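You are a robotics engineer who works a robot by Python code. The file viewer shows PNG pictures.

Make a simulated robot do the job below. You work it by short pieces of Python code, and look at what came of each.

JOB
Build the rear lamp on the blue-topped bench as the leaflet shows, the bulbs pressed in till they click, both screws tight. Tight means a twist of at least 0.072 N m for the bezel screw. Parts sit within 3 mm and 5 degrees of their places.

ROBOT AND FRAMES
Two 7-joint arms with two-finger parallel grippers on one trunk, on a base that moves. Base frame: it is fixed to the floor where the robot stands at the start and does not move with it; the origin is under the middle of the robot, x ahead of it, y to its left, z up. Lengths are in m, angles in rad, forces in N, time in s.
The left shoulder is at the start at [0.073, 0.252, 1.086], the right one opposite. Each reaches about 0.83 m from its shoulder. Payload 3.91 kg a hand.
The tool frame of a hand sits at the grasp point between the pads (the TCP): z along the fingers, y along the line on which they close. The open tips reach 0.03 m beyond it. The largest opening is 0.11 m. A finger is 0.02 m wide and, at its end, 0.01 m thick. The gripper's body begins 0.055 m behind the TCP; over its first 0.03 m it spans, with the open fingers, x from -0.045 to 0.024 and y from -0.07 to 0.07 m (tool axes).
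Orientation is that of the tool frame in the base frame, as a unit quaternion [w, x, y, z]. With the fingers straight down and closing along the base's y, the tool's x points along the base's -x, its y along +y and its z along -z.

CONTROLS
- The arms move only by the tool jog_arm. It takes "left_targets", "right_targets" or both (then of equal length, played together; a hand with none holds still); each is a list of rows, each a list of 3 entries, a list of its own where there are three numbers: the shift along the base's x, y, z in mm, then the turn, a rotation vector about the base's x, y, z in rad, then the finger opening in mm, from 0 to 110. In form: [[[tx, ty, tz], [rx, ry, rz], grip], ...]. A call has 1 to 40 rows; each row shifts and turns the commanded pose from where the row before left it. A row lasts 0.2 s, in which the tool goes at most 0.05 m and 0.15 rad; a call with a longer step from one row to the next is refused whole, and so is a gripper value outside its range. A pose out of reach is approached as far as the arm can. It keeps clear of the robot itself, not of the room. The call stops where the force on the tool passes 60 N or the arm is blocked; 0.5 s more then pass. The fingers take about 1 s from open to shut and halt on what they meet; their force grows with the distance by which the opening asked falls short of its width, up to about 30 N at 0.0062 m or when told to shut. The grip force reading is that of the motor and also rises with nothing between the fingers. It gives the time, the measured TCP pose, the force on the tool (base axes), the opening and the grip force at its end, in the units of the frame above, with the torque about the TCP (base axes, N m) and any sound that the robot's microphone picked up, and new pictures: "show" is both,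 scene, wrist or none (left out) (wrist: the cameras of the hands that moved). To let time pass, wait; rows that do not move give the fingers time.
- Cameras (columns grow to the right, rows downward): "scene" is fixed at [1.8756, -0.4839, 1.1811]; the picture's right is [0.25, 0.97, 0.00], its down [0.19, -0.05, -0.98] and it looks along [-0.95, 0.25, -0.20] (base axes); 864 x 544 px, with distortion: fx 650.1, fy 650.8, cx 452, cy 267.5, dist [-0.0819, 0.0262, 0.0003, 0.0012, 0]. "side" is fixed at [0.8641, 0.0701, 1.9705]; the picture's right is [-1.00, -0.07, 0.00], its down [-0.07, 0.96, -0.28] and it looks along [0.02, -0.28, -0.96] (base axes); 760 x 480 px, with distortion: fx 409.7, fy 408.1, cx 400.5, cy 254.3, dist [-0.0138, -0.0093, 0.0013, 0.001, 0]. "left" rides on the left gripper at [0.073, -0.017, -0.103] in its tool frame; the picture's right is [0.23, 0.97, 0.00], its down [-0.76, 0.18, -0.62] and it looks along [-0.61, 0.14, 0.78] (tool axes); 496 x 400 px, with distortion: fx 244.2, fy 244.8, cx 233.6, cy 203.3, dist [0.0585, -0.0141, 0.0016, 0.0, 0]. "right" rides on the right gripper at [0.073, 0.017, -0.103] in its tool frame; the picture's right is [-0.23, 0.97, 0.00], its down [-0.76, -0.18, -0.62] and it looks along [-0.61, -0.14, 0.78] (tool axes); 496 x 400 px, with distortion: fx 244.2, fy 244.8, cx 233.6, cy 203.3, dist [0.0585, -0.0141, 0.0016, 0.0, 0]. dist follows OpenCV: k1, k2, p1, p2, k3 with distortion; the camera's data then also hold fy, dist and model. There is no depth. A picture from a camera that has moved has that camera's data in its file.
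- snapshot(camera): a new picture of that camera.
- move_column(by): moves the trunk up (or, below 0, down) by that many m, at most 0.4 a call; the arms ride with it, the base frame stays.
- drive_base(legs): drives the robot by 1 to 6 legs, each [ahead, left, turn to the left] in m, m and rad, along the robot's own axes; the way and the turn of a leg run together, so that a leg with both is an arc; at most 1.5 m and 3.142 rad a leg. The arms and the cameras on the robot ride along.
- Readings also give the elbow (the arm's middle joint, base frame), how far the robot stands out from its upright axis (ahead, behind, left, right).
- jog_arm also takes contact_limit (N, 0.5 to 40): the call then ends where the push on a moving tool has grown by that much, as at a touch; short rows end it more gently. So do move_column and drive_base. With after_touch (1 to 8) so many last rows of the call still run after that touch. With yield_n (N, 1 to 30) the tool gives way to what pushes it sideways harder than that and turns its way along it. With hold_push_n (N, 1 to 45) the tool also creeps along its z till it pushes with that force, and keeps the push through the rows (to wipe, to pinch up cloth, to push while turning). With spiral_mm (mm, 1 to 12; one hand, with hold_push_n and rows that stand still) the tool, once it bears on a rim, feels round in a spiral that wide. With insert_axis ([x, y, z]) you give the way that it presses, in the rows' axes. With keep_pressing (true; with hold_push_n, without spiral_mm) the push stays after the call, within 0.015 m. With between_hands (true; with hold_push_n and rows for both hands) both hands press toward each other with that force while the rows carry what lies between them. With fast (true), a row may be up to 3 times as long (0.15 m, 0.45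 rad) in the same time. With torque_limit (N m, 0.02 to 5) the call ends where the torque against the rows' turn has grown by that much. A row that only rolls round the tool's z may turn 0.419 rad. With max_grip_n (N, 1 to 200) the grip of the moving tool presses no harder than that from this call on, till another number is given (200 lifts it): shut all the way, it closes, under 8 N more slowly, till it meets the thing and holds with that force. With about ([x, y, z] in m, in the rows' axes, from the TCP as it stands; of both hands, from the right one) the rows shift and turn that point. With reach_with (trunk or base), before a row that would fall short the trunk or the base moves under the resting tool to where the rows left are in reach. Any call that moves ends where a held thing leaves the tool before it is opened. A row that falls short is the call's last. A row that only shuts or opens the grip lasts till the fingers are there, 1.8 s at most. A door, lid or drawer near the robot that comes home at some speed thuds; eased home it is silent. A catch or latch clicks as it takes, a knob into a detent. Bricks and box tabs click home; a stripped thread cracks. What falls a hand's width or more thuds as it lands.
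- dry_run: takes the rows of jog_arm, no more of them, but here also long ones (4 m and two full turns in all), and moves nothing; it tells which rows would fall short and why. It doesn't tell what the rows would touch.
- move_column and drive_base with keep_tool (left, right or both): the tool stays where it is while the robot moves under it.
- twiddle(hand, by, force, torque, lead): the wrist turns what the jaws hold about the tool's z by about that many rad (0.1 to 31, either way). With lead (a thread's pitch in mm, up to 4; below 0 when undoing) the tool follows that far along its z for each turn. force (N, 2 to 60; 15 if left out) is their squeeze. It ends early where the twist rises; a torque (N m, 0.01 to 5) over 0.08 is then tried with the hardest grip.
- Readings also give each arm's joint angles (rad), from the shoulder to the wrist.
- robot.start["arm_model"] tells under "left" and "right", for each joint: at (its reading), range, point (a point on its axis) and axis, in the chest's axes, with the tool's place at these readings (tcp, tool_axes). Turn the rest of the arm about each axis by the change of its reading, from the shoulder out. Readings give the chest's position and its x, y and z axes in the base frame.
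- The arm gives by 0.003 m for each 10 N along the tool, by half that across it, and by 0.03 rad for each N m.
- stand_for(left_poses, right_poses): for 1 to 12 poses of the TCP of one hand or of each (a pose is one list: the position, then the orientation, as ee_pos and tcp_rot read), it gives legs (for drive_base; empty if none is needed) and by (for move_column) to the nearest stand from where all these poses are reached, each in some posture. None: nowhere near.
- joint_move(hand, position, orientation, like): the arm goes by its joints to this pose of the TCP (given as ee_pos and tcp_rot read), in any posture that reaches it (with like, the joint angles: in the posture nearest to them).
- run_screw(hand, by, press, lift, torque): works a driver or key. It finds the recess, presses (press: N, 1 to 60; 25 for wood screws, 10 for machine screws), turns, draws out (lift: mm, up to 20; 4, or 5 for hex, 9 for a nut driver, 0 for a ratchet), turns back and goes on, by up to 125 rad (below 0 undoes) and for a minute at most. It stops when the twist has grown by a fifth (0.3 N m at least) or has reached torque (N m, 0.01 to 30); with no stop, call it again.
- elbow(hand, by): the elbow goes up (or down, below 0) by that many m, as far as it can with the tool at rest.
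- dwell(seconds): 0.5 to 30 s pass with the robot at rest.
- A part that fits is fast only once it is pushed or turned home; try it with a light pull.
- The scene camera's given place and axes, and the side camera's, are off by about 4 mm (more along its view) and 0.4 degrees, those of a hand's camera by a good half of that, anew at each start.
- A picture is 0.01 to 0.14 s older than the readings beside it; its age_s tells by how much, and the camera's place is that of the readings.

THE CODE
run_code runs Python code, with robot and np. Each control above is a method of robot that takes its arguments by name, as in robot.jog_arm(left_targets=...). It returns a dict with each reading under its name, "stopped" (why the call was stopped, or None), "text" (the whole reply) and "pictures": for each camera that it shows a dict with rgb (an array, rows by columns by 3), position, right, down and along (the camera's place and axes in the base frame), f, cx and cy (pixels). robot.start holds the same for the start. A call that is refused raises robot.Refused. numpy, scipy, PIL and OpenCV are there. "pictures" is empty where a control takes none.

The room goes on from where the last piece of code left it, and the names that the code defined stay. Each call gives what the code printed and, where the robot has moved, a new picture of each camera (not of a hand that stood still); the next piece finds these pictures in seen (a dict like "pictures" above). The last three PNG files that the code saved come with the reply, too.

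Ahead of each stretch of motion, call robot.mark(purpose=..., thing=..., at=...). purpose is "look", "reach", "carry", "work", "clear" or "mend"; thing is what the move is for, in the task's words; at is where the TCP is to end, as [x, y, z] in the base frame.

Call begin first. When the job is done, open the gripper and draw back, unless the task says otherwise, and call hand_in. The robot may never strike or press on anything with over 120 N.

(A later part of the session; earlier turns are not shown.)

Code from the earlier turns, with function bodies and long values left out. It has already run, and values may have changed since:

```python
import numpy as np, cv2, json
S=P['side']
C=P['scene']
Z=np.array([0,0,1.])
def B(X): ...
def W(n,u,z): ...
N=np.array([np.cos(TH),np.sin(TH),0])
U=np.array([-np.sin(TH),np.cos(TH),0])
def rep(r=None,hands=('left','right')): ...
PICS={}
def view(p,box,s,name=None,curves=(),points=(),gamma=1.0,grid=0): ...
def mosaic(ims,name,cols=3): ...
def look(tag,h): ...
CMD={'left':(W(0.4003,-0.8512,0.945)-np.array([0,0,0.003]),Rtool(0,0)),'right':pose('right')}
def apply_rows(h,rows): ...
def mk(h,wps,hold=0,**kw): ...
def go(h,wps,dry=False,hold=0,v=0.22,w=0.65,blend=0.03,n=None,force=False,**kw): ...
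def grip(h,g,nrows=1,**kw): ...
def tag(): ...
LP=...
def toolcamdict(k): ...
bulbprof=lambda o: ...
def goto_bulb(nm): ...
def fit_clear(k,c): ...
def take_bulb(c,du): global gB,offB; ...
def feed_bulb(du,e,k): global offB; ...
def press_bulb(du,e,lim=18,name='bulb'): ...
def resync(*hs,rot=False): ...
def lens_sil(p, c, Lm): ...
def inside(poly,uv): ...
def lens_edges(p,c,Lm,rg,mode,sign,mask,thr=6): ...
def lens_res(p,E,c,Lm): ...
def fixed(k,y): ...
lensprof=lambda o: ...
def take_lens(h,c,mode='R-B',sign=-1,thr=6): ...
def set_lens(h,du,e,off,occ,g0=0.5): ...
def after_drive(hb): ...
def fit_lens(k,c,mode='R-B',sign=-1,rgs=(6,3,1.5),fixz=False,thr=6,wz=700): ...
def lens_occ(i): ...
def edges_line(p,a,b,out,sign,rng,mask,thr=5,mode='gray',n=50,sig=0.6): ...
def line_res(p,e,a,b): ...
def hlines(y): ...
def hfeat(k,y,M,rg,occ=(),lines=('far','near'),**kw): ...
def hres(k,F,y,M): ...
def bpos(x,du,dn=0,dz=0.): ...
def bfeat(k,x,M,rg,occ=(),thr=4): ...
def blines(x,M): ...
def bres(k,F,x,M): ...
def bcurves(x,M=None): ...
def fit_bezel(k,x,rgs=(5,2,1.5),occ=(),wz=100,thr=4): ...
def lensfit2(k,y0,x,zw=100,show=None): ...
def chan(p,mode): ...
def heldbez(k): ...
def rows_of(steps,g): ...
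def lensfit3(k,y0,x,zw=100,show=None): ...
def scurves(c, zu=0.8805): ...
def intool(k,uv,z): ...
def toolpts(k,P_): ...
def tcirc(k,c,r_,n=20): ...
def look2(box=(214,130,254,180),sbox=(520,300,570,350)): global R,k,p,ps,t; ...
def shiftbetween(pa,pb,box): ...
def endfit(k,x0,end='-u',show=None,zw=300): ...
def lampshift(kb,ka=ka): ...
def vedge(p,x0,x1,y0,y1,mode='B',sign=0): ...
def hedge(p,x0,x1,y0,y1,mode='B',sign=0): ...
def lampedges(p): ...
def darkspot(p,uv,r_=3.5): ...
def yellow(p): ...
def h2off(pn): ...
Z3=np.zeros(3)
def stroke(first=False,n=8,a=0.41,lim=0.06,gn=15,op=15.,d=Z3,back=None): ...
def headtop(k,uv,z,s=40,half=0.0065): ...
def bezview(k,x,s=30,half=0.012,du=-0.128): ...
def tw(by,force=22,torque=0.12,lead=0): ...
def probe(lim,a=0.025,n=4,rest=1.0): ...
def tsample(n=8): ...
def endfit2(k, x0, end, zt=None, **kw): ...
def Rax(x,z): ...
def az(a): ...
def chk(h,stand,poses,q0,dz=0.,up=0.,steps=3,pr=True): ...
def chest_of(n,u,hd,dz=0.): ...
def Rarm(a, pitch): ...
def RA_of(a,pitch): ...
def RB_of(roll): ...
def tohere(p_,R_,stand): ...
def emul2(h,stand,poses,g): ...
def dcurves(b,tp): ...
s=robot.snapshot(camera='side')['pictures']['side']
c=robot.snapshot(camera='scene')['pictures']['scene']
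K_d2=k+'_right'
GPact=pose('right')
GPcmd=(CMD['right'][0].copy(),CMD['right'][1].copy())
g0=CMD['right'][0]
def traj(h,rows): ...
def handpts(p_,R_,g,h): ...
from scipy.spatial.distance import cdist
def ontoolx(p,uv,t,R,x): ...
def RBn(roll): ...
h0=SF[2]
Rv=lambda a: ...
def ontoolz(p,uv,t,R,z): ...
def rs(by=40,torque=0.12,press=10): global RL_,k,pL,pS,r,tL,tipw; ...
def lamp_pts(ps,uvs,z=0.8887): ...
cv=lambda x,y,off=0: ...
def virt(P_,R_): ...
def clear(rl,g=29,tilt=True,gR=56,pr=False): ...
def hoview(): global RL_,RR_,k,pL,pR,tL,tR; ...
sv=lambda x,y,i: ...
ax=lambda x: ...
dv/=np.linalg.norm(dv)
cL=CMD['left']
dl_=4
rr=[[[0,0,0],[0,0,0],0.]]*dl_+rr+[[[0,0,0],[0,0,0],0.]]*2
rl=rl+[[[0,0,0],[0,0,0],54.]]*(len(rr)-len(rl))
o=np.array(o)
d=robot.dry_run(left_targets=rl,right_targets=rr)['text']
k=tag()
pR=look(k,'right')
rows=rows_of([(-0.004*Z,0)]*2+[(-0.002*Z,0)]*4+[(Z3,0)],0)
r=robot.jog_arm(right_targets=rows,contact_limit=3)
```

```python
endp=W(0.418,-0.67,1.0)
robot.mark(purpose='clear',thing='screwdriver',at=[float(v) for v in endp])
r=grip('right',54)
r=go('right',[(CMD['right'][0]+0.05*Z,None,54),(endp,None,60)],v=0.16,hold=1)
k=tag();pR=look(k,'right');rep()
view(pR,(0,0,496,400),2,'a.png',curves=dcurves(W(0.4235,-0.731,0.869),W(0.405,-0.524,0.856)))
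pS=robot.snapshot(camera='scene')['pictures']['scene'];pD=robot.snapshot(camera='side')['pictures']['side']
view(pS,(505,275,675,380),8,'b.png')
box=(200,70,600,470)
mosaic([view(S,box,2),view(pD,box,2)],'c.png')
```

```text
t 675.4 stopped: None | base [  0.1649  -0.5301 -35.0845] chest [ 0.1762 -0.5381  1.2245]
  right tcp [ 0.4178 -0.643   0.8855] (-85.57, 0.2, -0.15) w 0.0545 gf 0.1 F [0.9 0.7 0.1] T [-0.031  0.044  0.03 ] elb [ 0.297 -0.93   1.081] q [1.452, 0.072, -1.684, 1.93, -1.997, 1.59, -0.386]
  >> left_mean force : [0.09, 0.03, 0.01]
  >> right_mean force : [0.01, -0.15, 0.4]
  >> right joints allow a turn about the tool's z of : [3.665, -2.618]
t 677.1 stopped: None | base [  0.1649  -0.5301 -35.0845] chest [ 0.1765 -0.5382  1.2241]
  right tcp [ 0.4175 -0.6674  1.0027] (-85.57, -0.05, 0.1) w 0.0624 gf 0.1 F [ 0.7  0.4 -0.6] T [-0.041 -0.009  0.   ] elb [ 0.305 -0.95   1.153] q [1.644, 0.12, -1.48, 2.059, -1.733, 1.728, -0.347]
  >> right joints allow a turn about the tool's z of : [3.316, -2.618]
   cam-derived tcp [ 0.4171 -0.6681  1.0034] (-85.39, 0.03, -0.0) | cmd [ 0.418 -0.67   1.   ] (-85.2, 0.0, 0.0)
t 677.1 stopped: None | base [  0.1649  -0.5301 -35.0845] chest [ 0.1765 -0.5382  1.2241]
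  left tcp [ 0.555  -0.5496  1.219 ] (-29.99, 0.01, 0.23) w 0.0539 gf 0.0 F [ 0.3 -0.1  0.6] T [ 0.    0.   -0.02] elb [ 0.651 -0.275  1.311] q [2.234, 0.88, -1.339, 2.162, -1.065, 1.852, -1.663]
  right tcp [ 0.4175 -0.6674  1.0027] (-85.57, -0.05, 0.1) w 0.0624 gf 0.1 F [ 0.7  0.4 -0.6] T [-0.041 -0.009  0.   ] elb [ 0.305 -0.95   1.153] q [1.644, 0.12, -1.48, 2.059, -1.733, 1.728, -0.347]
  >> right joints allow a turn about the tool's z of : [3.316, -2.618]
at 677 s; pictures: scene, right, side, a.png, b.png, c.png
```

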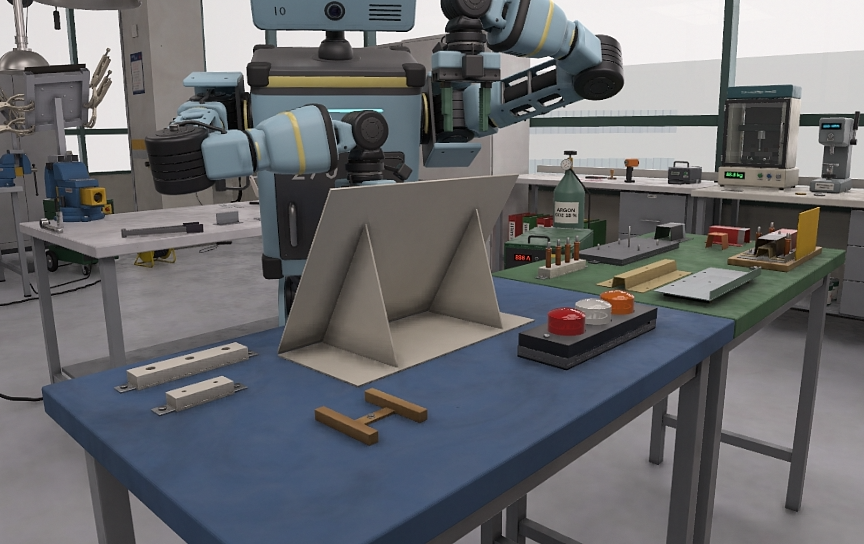

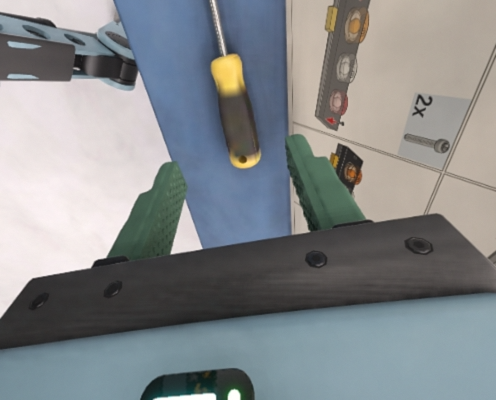

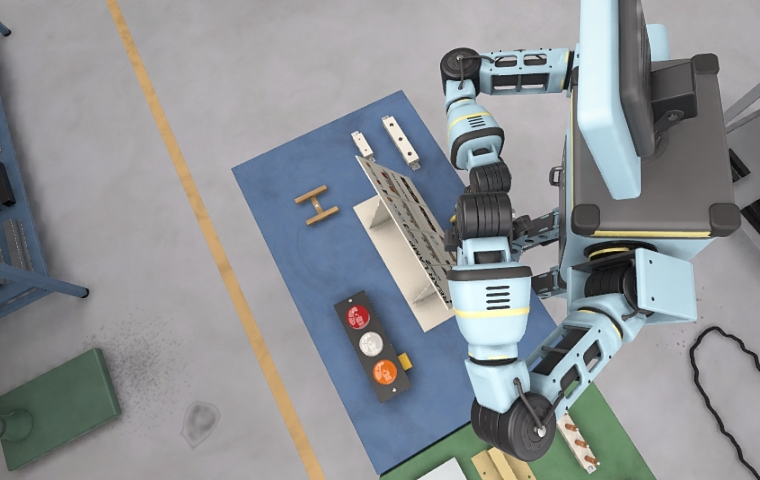

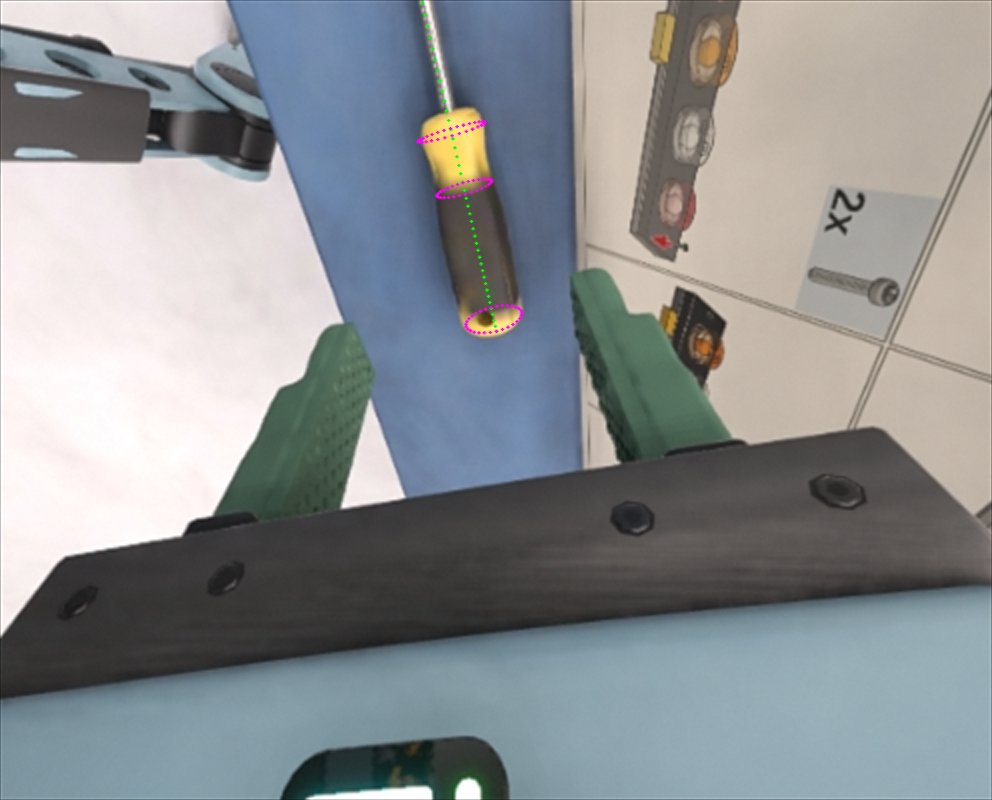

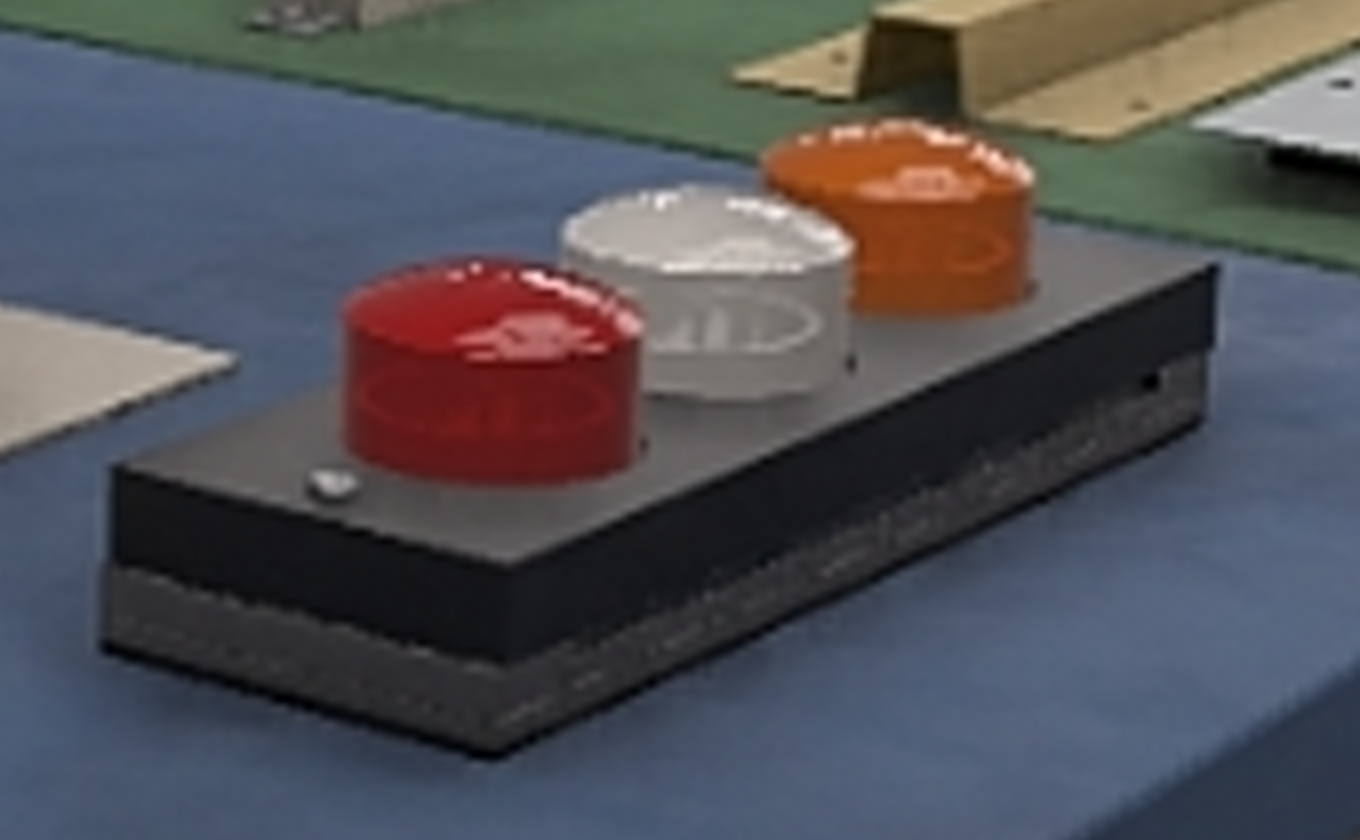

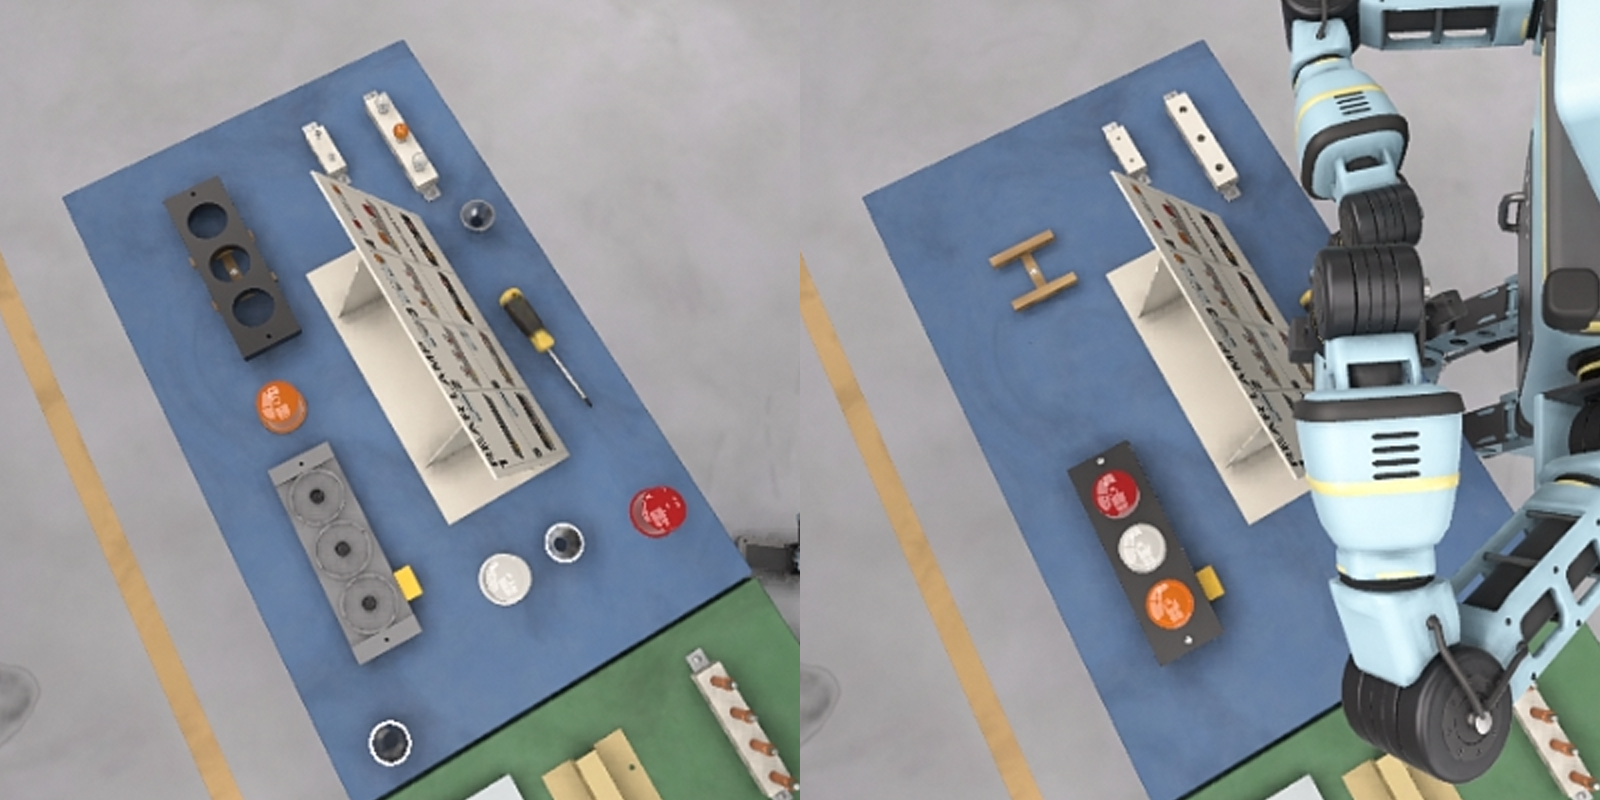

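```python
def avg(cam,n=6):
    ps=[robot.snapshot(camera=cam)['pictures'][cam] for i in range(n)];q=dict(ps[0]);q['rgb']=np.mean([x['rgb'] for x in ps],0).astype(np.uint8);return q
pS=avg('scene');pD=avg('side')
mosaic([view(c,(510,280,670,375),8,gamma=0.7),view(pS,(510,280,670,375),8,gamma=0.7)],'a.png',cols=1)
mosaic([view(s,(325,280,420,410),7),view(pD,(325,280,420,410),7)],'b.png')
mosaic([view(C,(0,0,864,544),1.3),view(pS,(0,0,864,544),1.3)],'c.png',cols=1)
```

```text
at 677 s; pictures: a.png, b.png, c.png
```

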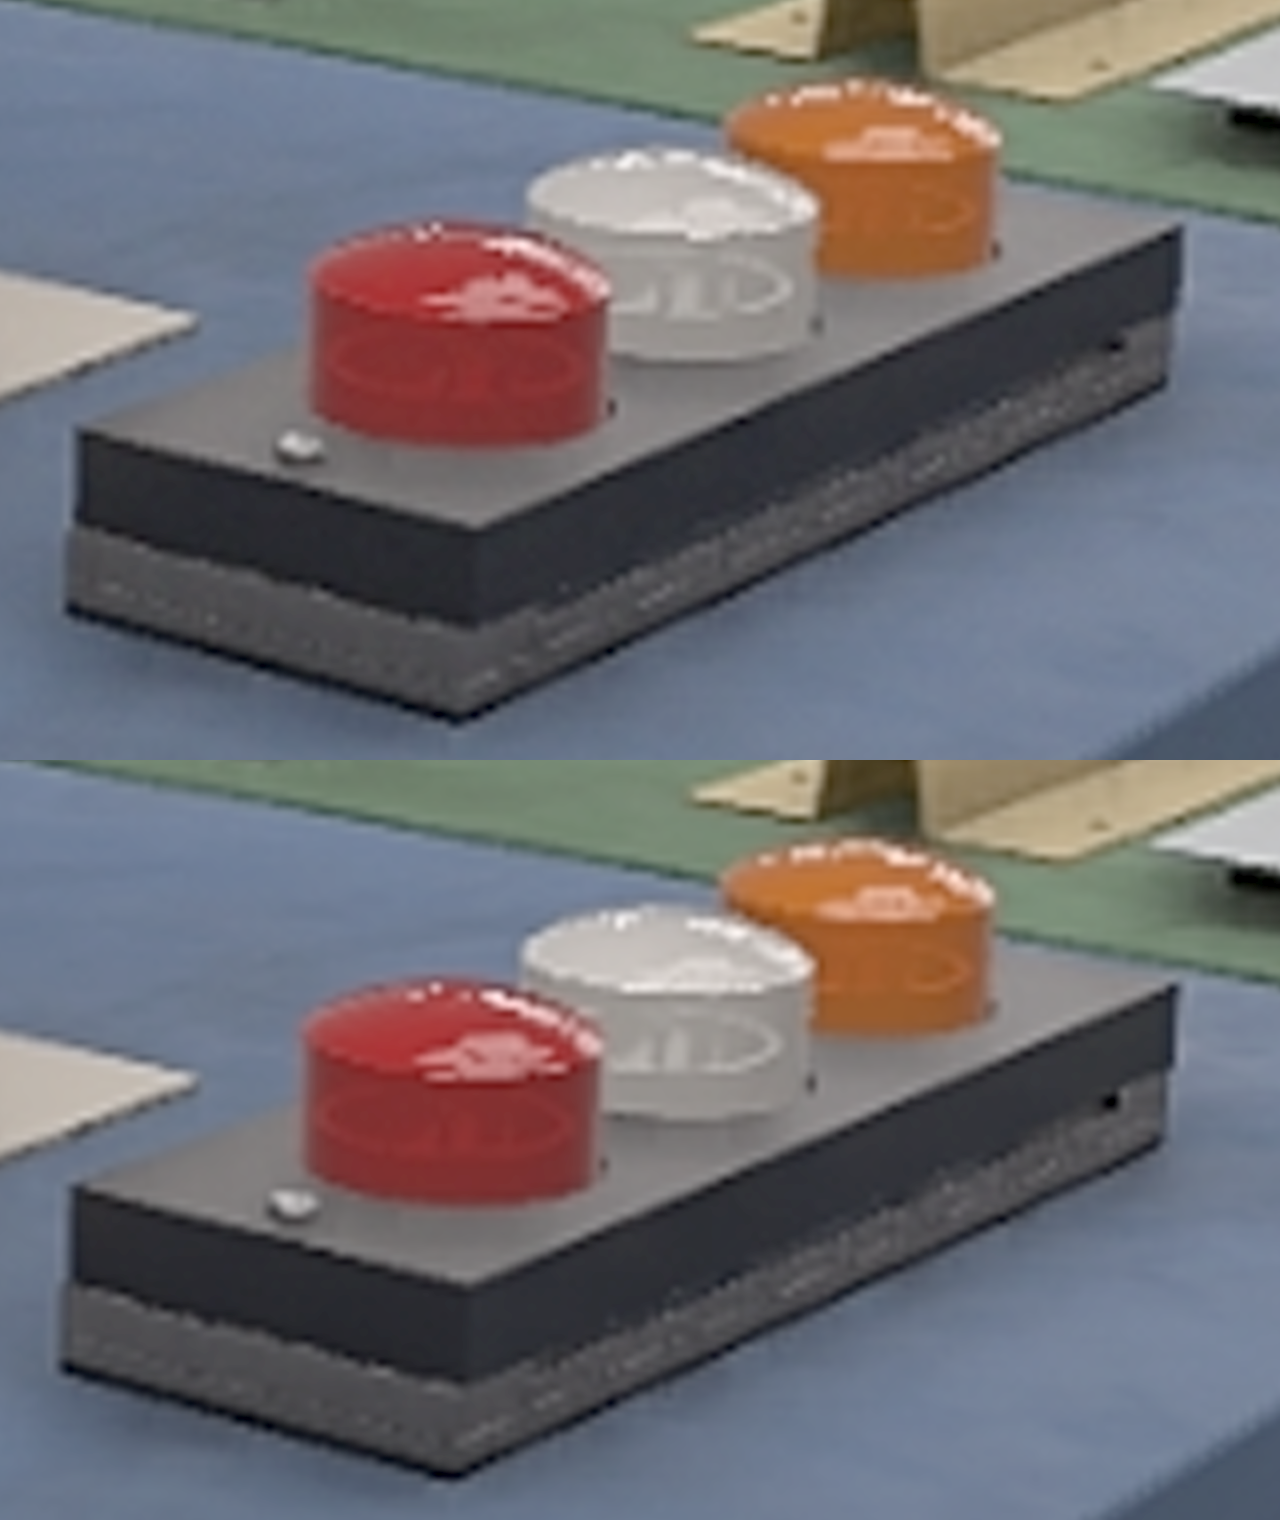

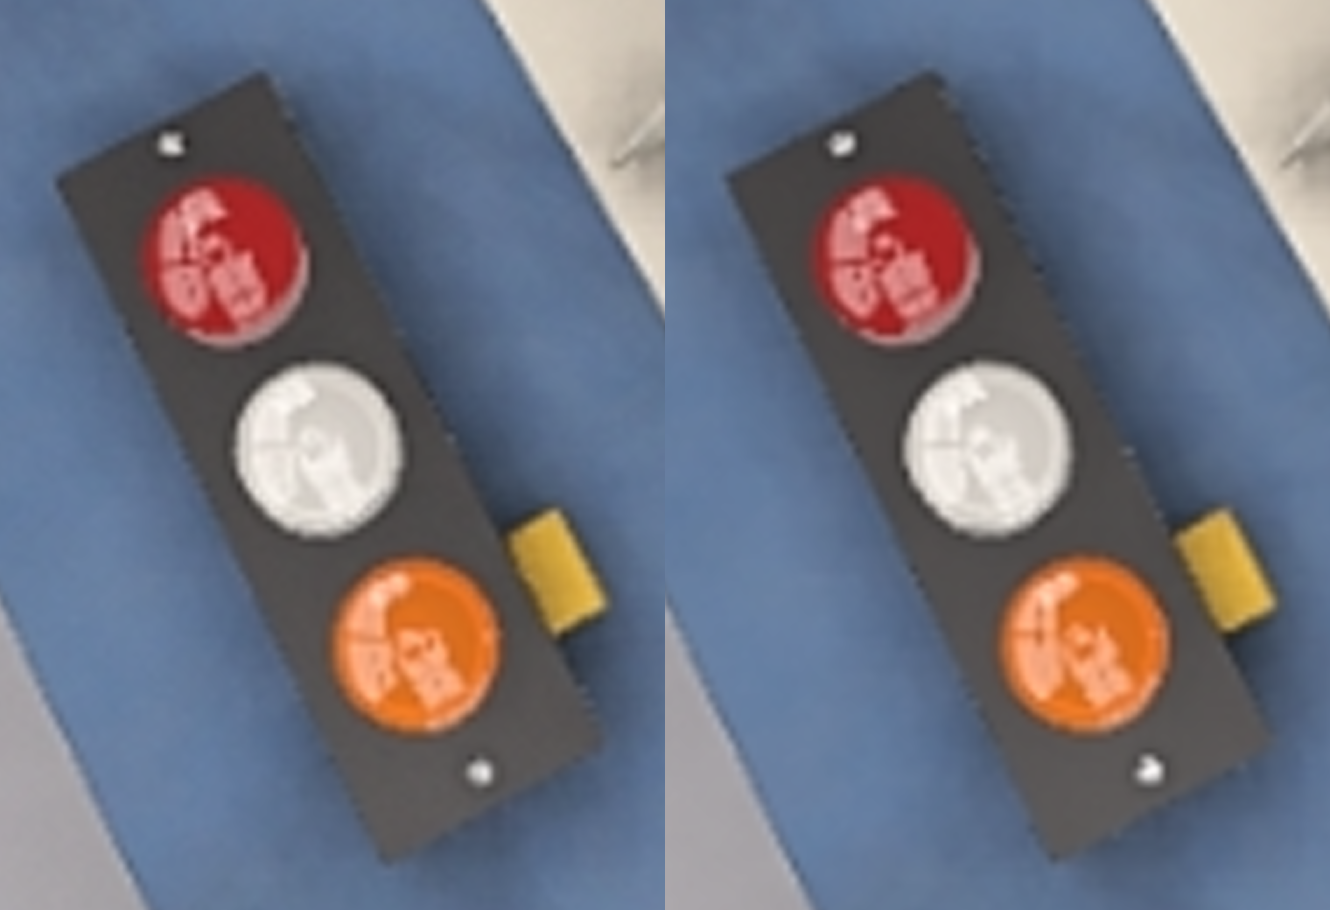

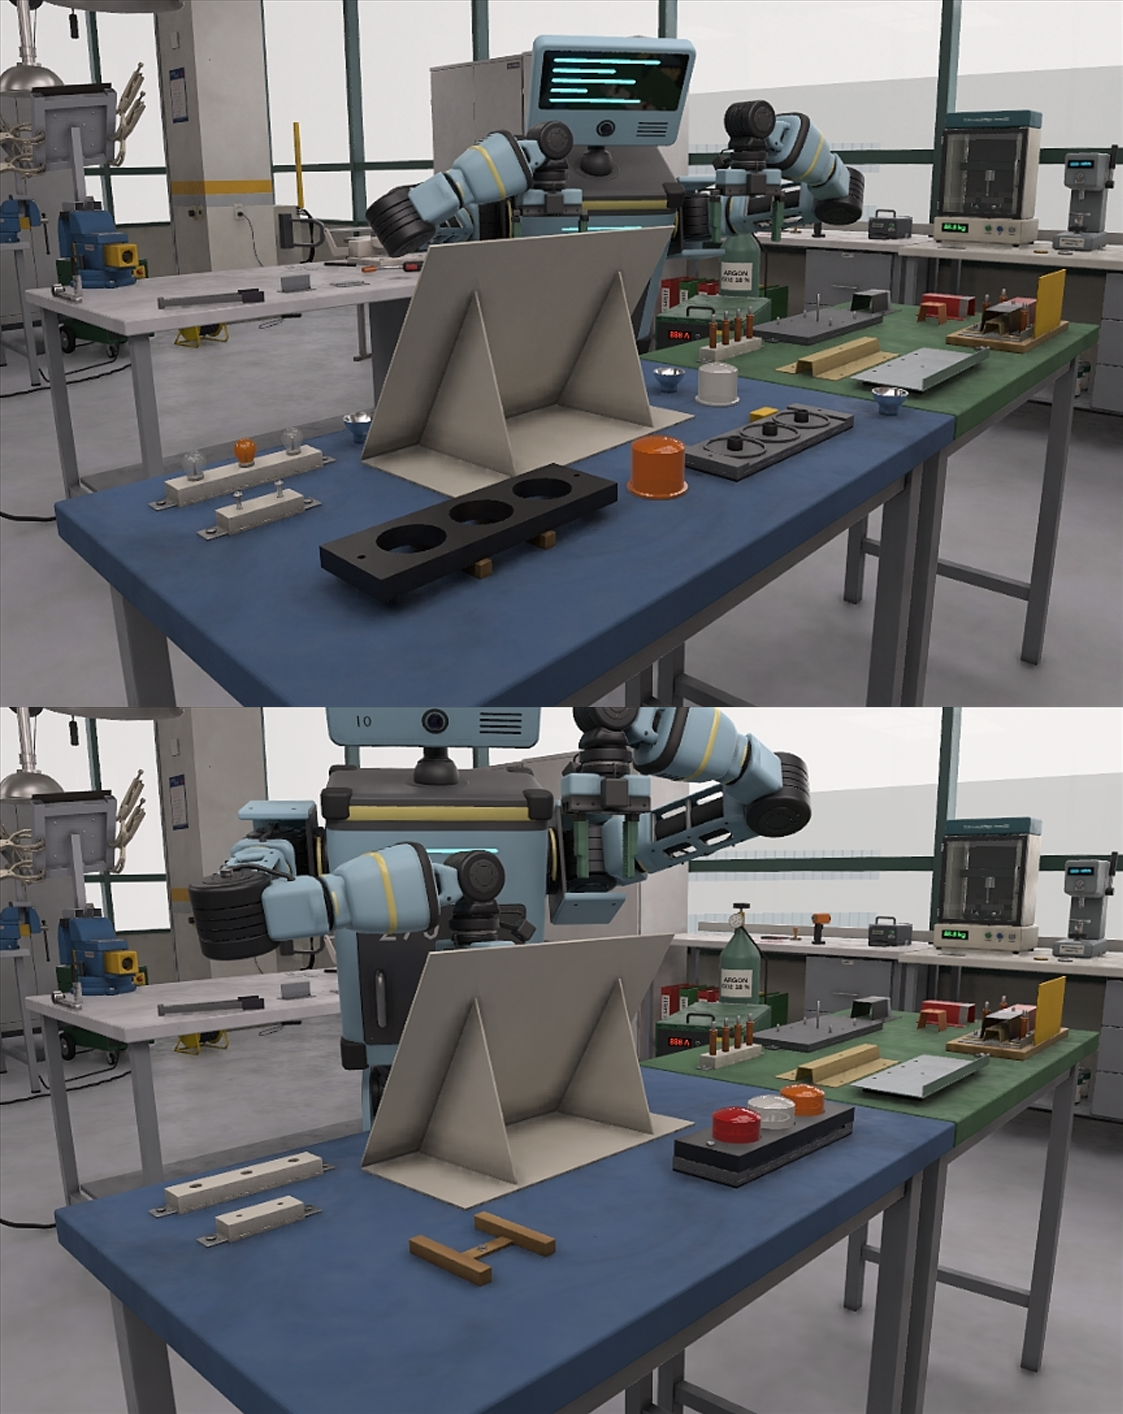

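Request:
hand_in()

```text
Handed in.
```

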